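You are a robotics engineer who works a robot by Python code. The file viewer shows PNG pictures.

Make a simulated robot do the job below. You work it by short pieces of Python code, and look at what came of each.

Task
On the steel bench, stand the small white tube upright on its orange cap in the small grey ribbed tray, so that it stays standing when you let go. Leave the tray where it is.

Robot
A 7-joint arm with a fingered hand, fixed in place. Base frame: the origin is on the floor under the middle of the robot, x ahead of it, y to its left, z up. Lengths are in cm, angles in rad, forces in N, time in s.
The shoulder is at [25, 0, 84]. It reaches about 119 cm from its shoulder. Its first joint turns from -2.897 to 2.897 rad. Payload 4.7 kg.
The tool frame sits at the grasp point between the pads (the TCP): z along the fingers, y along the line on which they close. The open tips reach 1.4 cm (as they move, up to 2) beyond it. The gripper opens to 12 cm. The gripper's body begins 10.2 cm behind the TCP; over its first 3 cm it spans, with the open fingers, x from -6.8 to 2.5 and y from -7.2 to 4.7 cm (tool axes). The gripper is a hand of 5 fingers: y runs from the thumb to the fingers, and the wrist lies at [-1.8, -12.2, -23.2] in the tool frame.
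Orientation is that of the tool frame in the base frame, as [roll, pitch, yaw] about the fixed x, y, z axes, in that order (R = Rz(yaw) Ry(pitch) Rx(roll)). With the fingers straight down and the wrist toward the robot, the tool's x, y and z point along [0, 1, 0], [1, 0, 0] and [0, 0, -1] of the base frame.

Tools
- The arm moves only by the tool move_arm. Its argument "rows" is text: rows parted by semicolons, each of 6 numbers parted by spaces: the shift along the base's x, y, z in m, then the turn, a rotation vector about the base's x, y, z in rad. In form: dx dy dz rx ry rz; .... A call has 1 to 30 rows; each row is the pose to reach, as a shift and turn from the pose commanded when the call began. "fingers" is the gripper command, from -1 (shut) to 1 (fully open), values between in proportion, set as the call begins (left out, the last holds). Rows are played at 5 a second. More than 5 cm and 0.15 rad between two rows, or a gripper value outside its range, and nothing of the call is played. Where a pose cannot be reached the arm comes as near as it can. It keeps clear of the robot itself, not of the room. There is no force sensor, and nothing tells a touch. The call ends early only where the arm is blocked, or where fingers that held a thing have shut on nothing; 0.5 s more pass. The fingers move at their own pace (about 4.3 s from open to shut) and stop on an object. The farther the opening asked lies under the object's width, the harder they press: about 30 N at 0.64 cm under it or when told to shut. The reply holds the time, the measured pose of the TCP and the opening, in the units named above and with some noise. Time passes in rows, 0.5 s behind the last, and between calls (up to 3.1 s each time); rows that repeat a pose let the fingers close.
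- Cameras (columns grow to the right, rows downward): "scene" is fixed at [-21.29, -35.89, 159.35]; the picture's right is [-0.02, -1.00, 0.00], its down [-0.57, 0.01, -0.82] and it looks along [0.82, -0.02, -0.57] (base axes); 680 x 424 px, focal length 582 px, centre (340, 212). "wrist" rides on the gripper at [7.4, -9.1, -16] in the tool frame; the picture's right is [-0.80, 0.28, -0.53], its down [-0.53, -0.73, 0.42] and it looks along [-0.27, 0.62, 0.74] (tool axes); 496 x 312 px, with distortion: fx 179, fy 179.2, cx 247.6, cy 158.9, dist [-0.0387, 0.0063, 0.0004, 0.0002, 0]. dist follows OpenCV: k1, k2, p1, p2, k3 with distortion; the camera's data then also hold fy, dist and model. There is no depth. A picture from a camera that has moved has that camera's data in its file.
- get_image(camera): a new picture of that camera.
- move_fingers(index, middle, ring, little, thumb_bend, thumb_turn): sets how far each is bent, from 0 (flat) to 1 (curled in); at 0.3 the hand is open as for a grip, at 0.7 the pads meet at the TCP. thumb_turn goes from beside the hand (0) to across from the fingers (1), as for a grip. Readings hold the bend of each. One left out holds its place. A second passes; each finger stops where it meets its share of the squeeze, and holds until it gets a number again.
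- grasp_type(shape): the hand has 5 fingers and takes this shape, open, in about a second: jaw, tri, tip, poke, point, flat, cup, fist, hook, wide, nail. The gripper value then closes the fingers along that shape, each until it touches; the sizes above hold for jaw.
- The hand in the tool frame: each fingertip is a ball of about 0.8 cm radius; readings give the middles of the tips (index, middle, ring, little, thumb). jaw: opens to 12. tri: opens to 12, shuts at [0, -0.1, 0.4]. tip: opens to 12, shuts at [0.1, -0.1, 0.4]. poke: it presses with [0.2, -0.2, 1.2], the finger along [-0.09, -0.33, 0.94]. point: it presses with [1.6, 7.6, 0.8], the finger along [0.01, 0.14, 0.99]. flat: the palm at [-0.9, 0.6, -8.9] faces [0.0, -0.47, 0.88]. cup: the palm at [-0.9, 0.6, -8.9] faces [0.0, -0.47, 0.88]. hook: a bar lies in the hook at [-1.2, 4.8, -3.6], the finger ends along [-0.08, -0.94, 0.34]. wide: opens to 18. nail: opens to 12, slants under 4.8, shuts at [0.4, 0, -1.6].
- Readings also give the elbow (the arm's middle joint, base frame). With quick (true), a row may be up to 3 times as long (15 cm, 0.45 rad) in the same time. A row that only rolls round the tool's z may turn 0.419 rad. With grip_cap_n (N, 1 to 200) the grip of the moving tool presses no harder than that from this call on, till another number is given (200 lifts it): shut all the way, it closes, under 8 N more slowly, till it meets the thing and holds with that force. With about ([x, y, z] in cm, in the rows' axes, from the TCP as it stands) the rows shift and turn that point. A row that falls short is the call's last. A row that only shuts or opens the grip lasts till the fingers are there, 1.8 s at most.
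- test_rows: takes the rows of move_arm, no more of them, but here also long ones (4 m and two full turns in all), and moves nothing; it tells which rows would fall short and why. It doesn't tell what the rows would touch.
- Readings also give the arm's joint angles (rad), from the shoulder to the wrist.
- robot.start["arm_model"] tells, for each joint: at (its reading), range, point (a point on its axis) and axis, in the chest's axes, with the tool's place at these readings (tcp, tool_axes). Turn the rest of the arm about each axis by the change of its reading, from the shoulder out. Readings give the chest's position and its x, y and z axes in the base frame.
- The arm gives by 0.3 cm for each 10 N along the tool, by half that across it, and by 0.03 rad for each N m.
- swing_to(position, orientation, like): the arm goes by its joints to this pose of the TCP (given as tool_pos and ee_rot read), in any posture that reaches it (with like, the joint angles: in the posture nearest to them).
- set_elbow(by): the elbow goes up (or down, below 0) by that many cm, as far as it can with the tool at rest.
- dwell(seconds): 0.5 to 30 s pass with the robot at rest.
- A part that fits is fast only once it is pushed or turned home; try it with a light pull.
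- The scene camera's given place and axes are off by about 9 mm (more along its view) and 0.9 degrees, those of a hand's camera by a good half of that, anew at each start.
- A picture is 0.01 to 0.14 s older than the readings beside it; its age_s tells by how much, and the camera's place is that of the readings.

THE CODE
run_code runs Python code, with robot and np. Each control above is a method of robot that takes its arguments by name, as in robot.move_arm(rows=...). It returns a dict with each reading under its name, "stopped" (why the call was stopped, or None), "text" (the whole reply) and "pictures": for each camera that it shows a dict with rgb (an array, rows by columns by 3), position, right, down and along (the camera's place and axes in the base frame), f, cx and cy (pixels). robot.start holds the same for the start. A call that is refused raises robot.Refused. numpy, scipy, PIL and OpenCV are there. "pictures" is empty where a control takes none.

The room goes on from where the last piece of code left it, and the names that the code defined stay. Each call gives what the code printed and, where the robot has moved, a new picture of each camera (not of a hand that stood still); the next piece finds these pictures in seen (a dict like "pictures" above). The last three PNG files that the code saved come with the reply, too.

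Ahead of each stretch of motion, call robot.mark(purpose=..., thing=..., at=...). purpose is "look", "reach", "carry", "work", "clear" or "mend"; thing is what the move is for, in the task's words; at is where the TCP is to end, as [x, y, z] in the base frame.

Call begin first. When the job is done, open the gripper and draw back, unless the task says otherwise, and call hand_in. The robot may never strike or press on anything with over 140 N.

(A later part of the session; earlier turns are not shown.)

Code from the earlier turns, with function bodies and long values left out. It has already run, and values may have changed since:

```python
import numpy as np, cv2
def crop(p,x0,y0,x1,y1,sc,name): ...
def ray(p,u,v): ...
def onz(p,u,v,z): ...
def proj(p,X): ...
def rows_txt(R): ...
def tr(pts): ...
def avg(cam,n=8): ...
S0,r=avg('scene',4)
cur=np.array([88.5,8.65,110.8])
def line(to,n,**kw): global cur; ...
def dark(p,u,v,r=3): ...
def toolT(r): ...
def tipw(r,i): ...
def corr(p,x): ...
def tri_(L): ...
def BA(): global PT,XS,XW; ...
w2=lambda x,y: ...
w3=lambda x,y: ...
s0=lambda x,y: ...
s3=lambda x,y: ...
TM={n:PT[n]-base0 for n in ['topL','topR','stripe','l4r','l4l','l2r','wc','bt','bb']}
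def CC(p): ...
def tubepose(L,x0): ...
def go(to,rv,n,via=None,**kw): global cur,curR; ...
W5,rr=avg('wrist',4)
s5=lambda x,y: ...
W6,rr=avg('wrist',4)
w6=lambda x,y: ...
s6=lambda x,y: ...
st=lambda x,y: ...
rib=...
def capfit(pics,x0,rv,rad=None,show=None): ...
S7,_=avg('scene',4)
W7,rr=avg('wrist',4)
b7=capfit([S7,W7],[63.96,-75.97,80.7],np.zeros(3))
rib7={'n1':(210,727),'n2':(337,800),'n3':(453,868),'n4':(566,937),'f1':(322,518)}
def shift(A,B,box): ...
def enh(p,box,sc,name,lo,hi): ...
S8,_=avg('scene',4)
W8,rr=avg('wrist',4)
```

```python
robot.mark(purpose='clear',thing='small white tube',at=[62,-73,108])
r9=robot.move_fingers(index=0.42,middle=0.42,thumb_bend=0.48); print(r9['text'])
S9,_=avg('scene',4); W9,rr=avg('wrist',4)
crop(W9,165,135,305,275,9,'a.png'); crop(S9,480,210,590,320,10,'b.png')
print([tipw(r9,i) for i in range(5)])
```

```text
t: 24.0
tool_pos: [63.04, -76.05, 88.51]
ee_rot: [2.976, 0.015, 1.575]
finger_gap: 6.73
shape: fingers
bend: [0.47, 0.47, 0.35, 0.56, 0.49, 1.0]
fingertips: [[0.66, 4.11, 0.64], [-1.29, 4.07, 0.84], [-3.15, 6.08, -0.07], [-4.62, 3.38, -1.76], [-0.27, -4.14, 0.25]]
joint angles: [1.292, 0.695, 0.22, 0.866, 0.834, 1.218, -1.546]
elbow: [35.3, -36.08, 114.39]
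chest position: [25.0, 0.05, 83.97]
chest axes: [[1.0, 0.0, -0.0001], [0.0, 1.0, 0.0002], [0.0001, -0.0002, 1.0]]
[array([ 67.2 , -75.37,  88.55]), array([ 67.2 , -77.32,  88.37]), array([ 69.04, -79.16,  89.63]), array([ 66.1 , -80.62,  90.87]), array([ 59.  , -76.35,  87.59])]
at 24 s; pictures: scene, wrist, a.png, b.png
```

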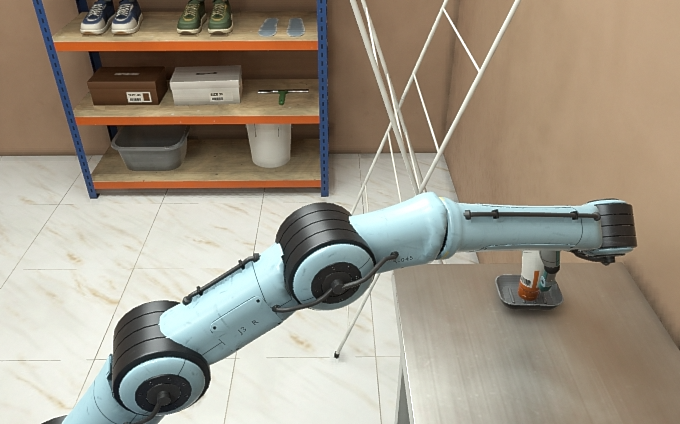

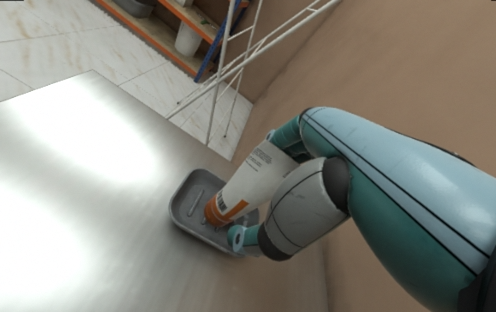

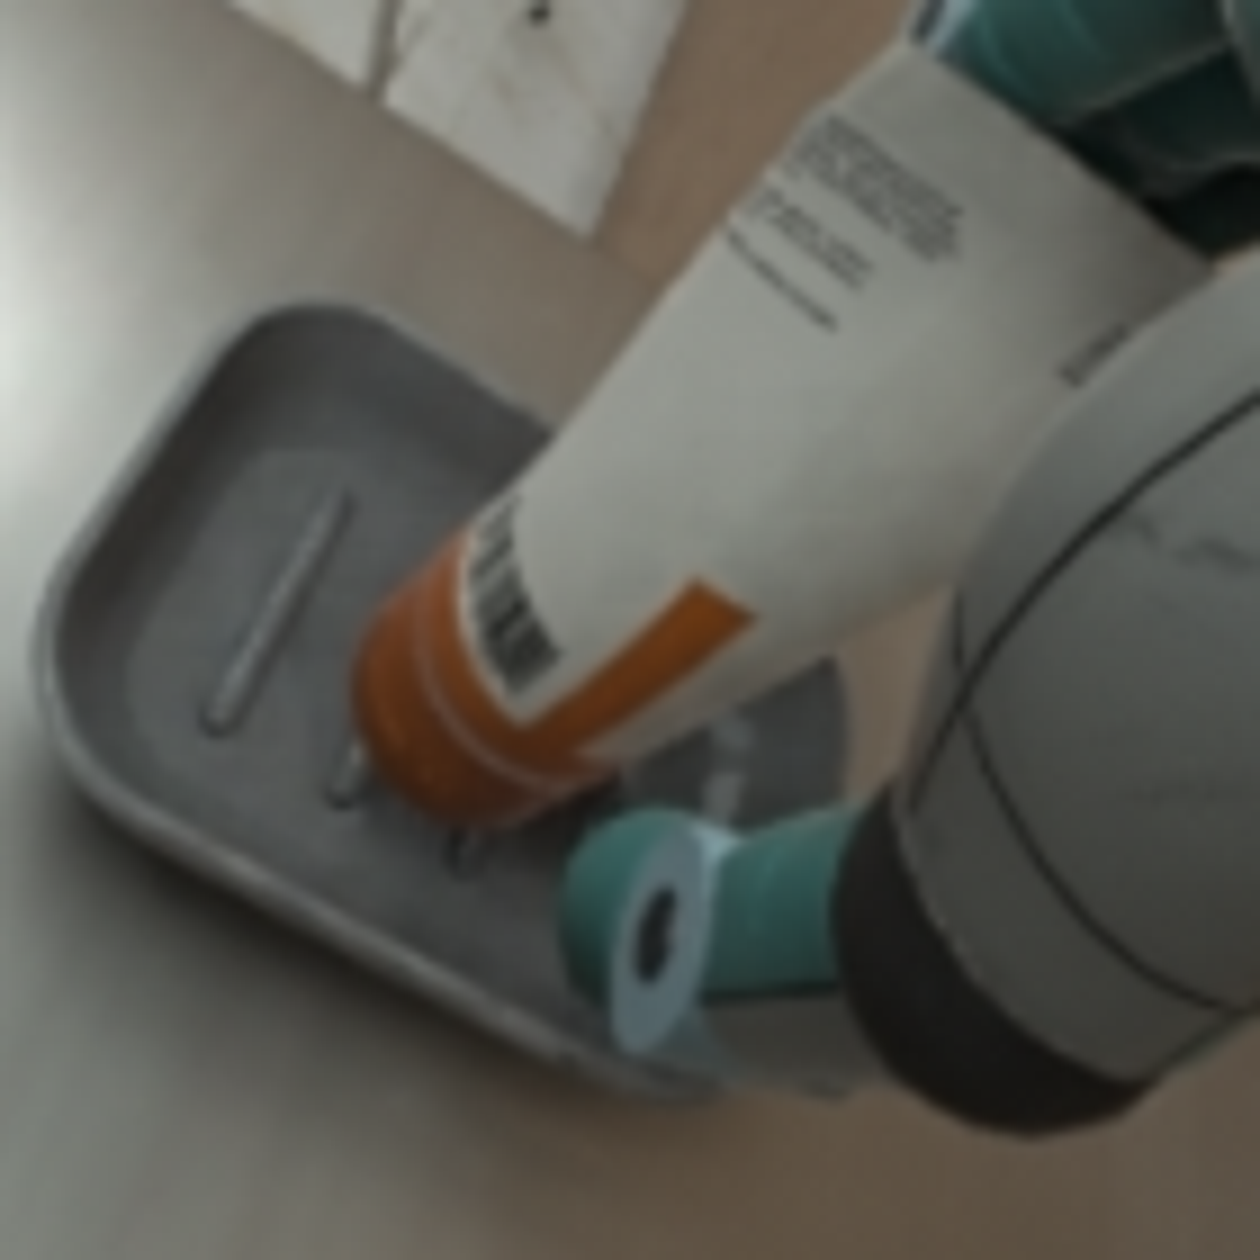

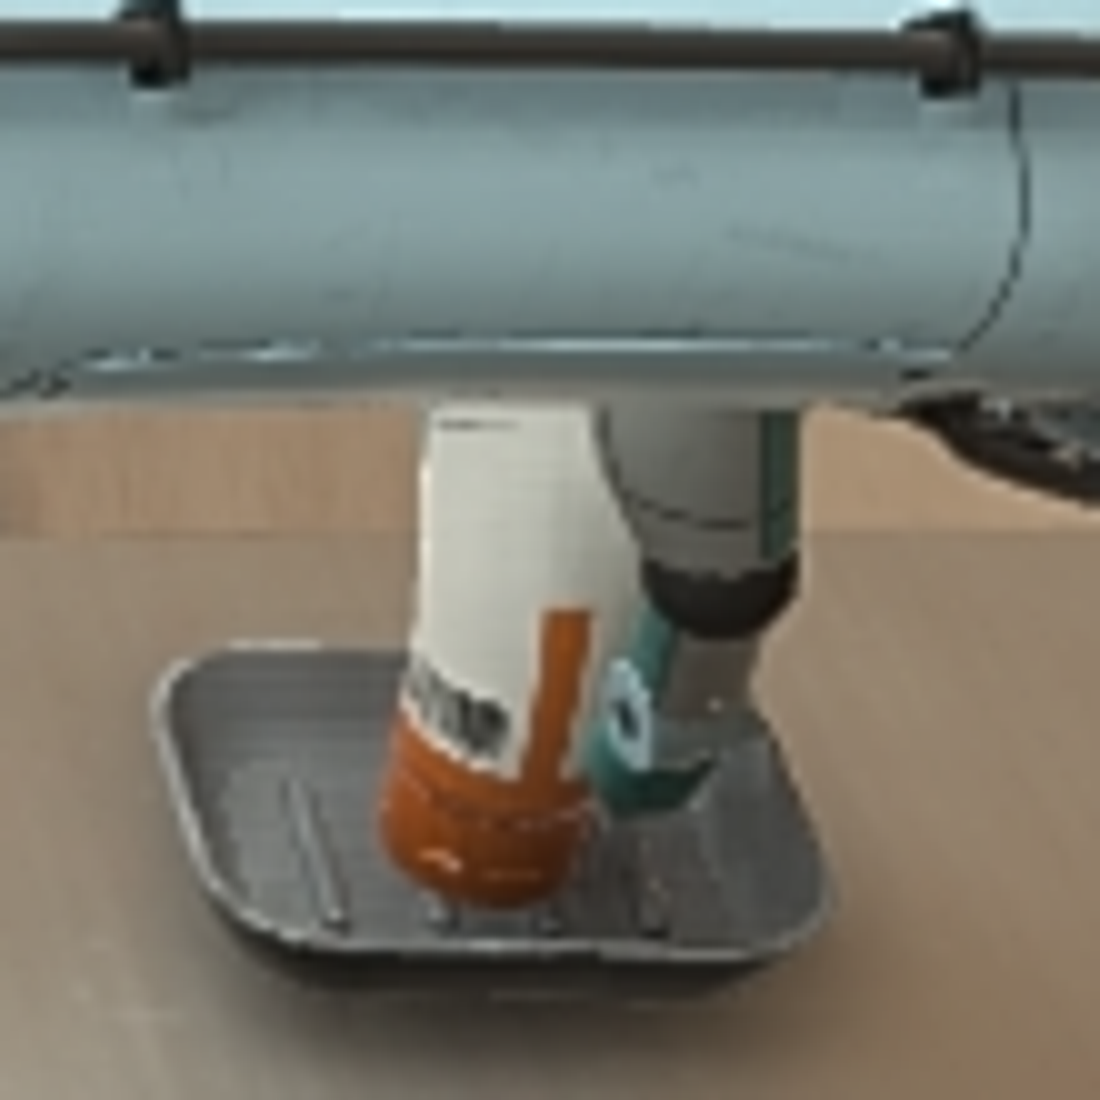

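```python
robot.mark(purpose='clear',thing='small white tube',at=[63.2,-76,110])
r10=go(cur+[0,0,21.5],[0,0,0],10,via=cur+[0.8,0,10])
S10,_=avg('scene',4); W10,rr=avg('wrist',4)
crop(W10,150,160,270,270,9,'a.png'); crop(S10,470,190,600,320,9,'b.png')
print('tray shift px',shift(S0,S10,(494,272,516,306)))
```

```text
t: 26.4
tool_pos: [63.07, -76.03, 108.71]
ee_rot: [2.975, 0.017, 1.572]
finger_gap: 7.79
shape: fingers
bend: [0.42, 0.42, 0.35, 0.56, 0.47, 1.0]
fingertips: [[0.7, 4.96, 0.57], [-1.34, 5.07, 0.53], [-3.15, 6.08, -0.07], [-4.62, 3.38, -1.76], [-0.27, -4.21, 0.39]]
joint angles: [1.292, 1.044, -0.159, 0.272, 0.771, 1.655, -1.098]
elbow: [36.9, -40.88, 108.36]
out of reach, approached as far as the arm can: row 9 (row 9: the arm is stretched; short by 0.7 cm and 0.0 rad)
joints allow a turn about the tool's z of: [2.443, 0.0]
chest position: [25.0, 0.05, 83.97]
chest axes: [[1.0, 0.0, -0.0001], [0.0, 1.0, 0.0002], [0.0001, -0.0002, 1.0]]
tray shift px [-0.31 -0.17]
at 26 s; pictures: scene, wrist, a.png, b.png
```

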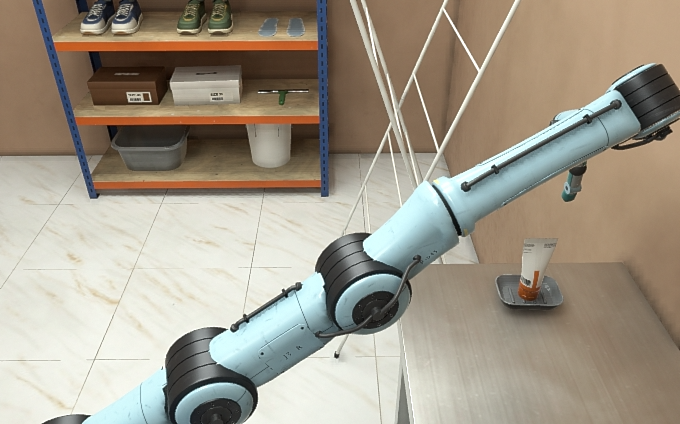

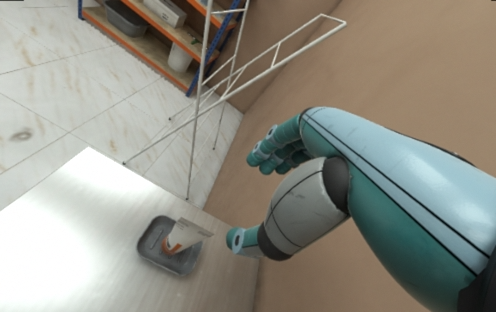

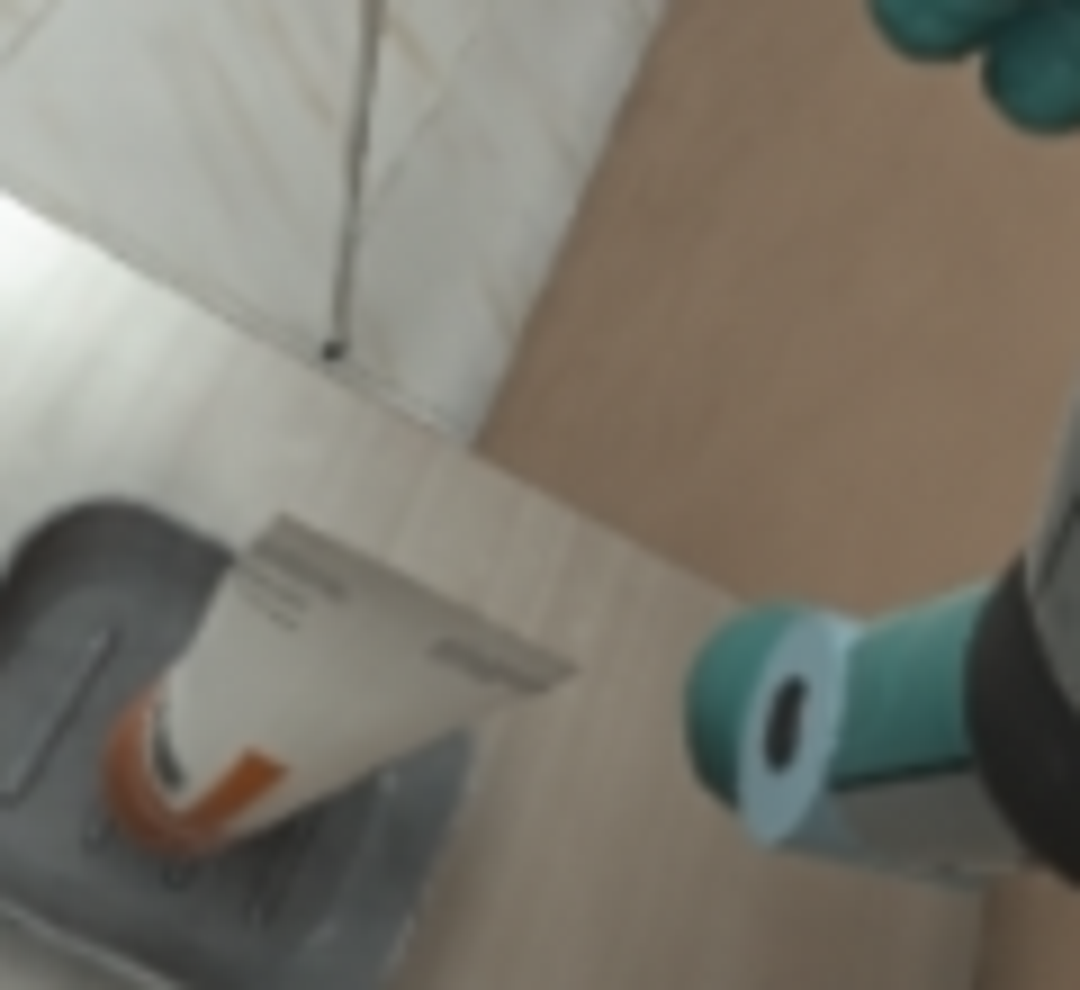

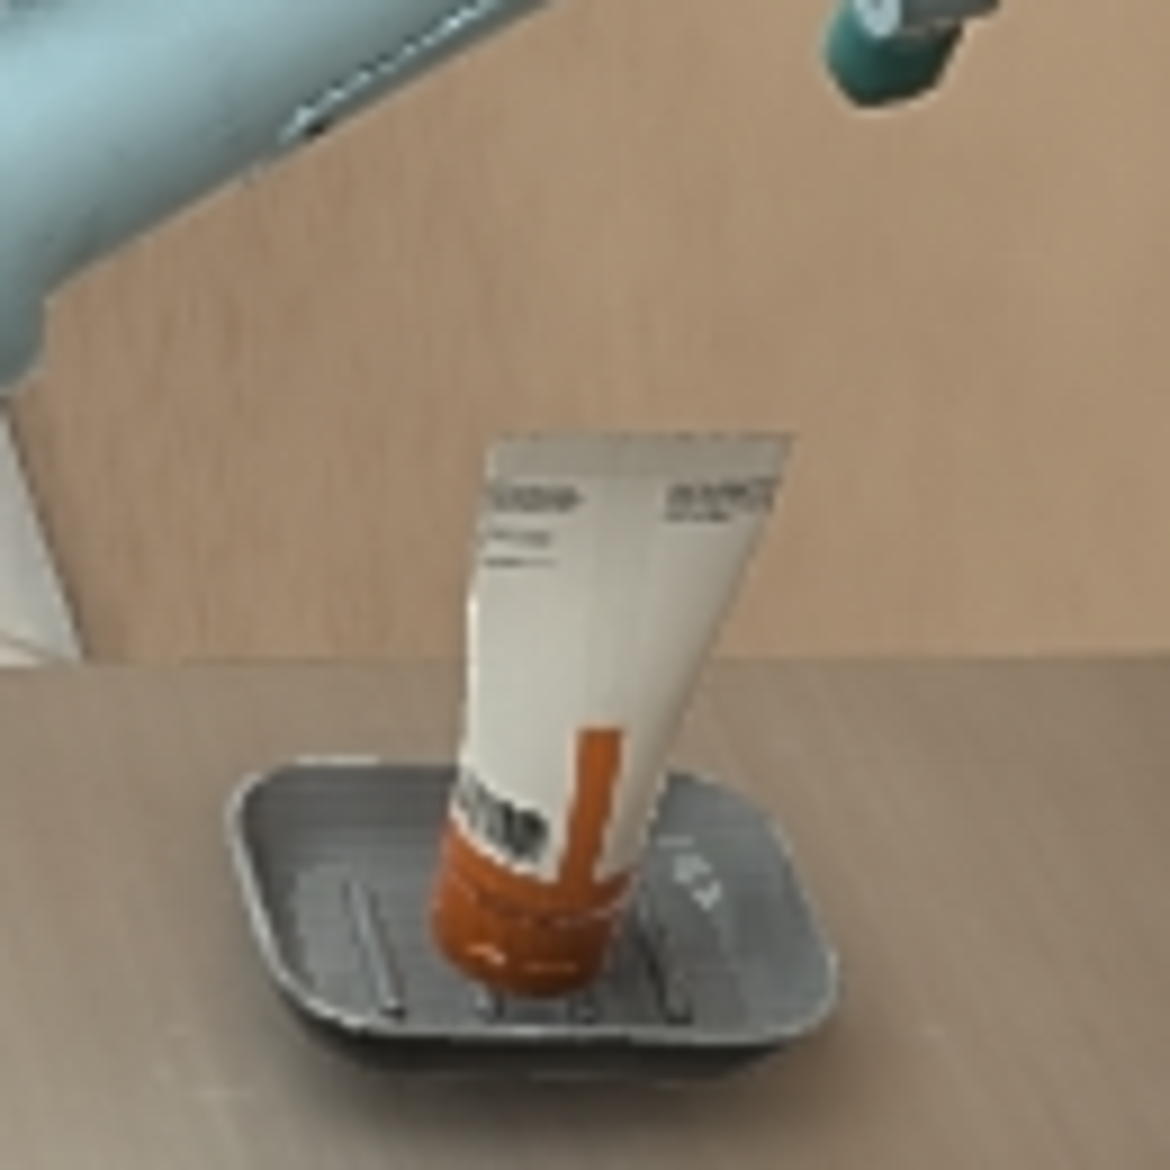

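```python
w=lambda x,y:(150+x/9,160+y/9); q=lambda x,y:(470+x/9,190+y/9)
T10=tubepose([(W10,'topL',w(283,512)),(W10,'topR',w(582,668)),(W10,'stripe',w(268,758)),(W10,'wc',w(178,812)),(W10,'l4r',w(298,630)),
 (S10,'topL',q(492,437)),(S10,'topR',q(797,434)),(S10,'stripe',q(602,727)),(S10,'wc',q(555,885)),(S10,'l4r',q(556,563))],b7)
print('clearance',min(tipw(r10,i)[2] for i in range(5))-0.9-(T10[2]+TM['topL'][2]))
print('bench corner shift px',shift(S0,S10,(600,250,640,290)))
```

```text
base [ 64.19 -76.06  80.47] rot deg [ 0.37  0.43 -0.47] sd [0.1  0.1  0.09] [0.5  0.5  1.02] rms 0.2508673955887929
clearance 12.0031860583167
bench corner shift px [ 0.41 -0.03]
at 26 s; pictures: none, as the robot has not moved
```

Request:
hand_in()

```text
Handed in.
```

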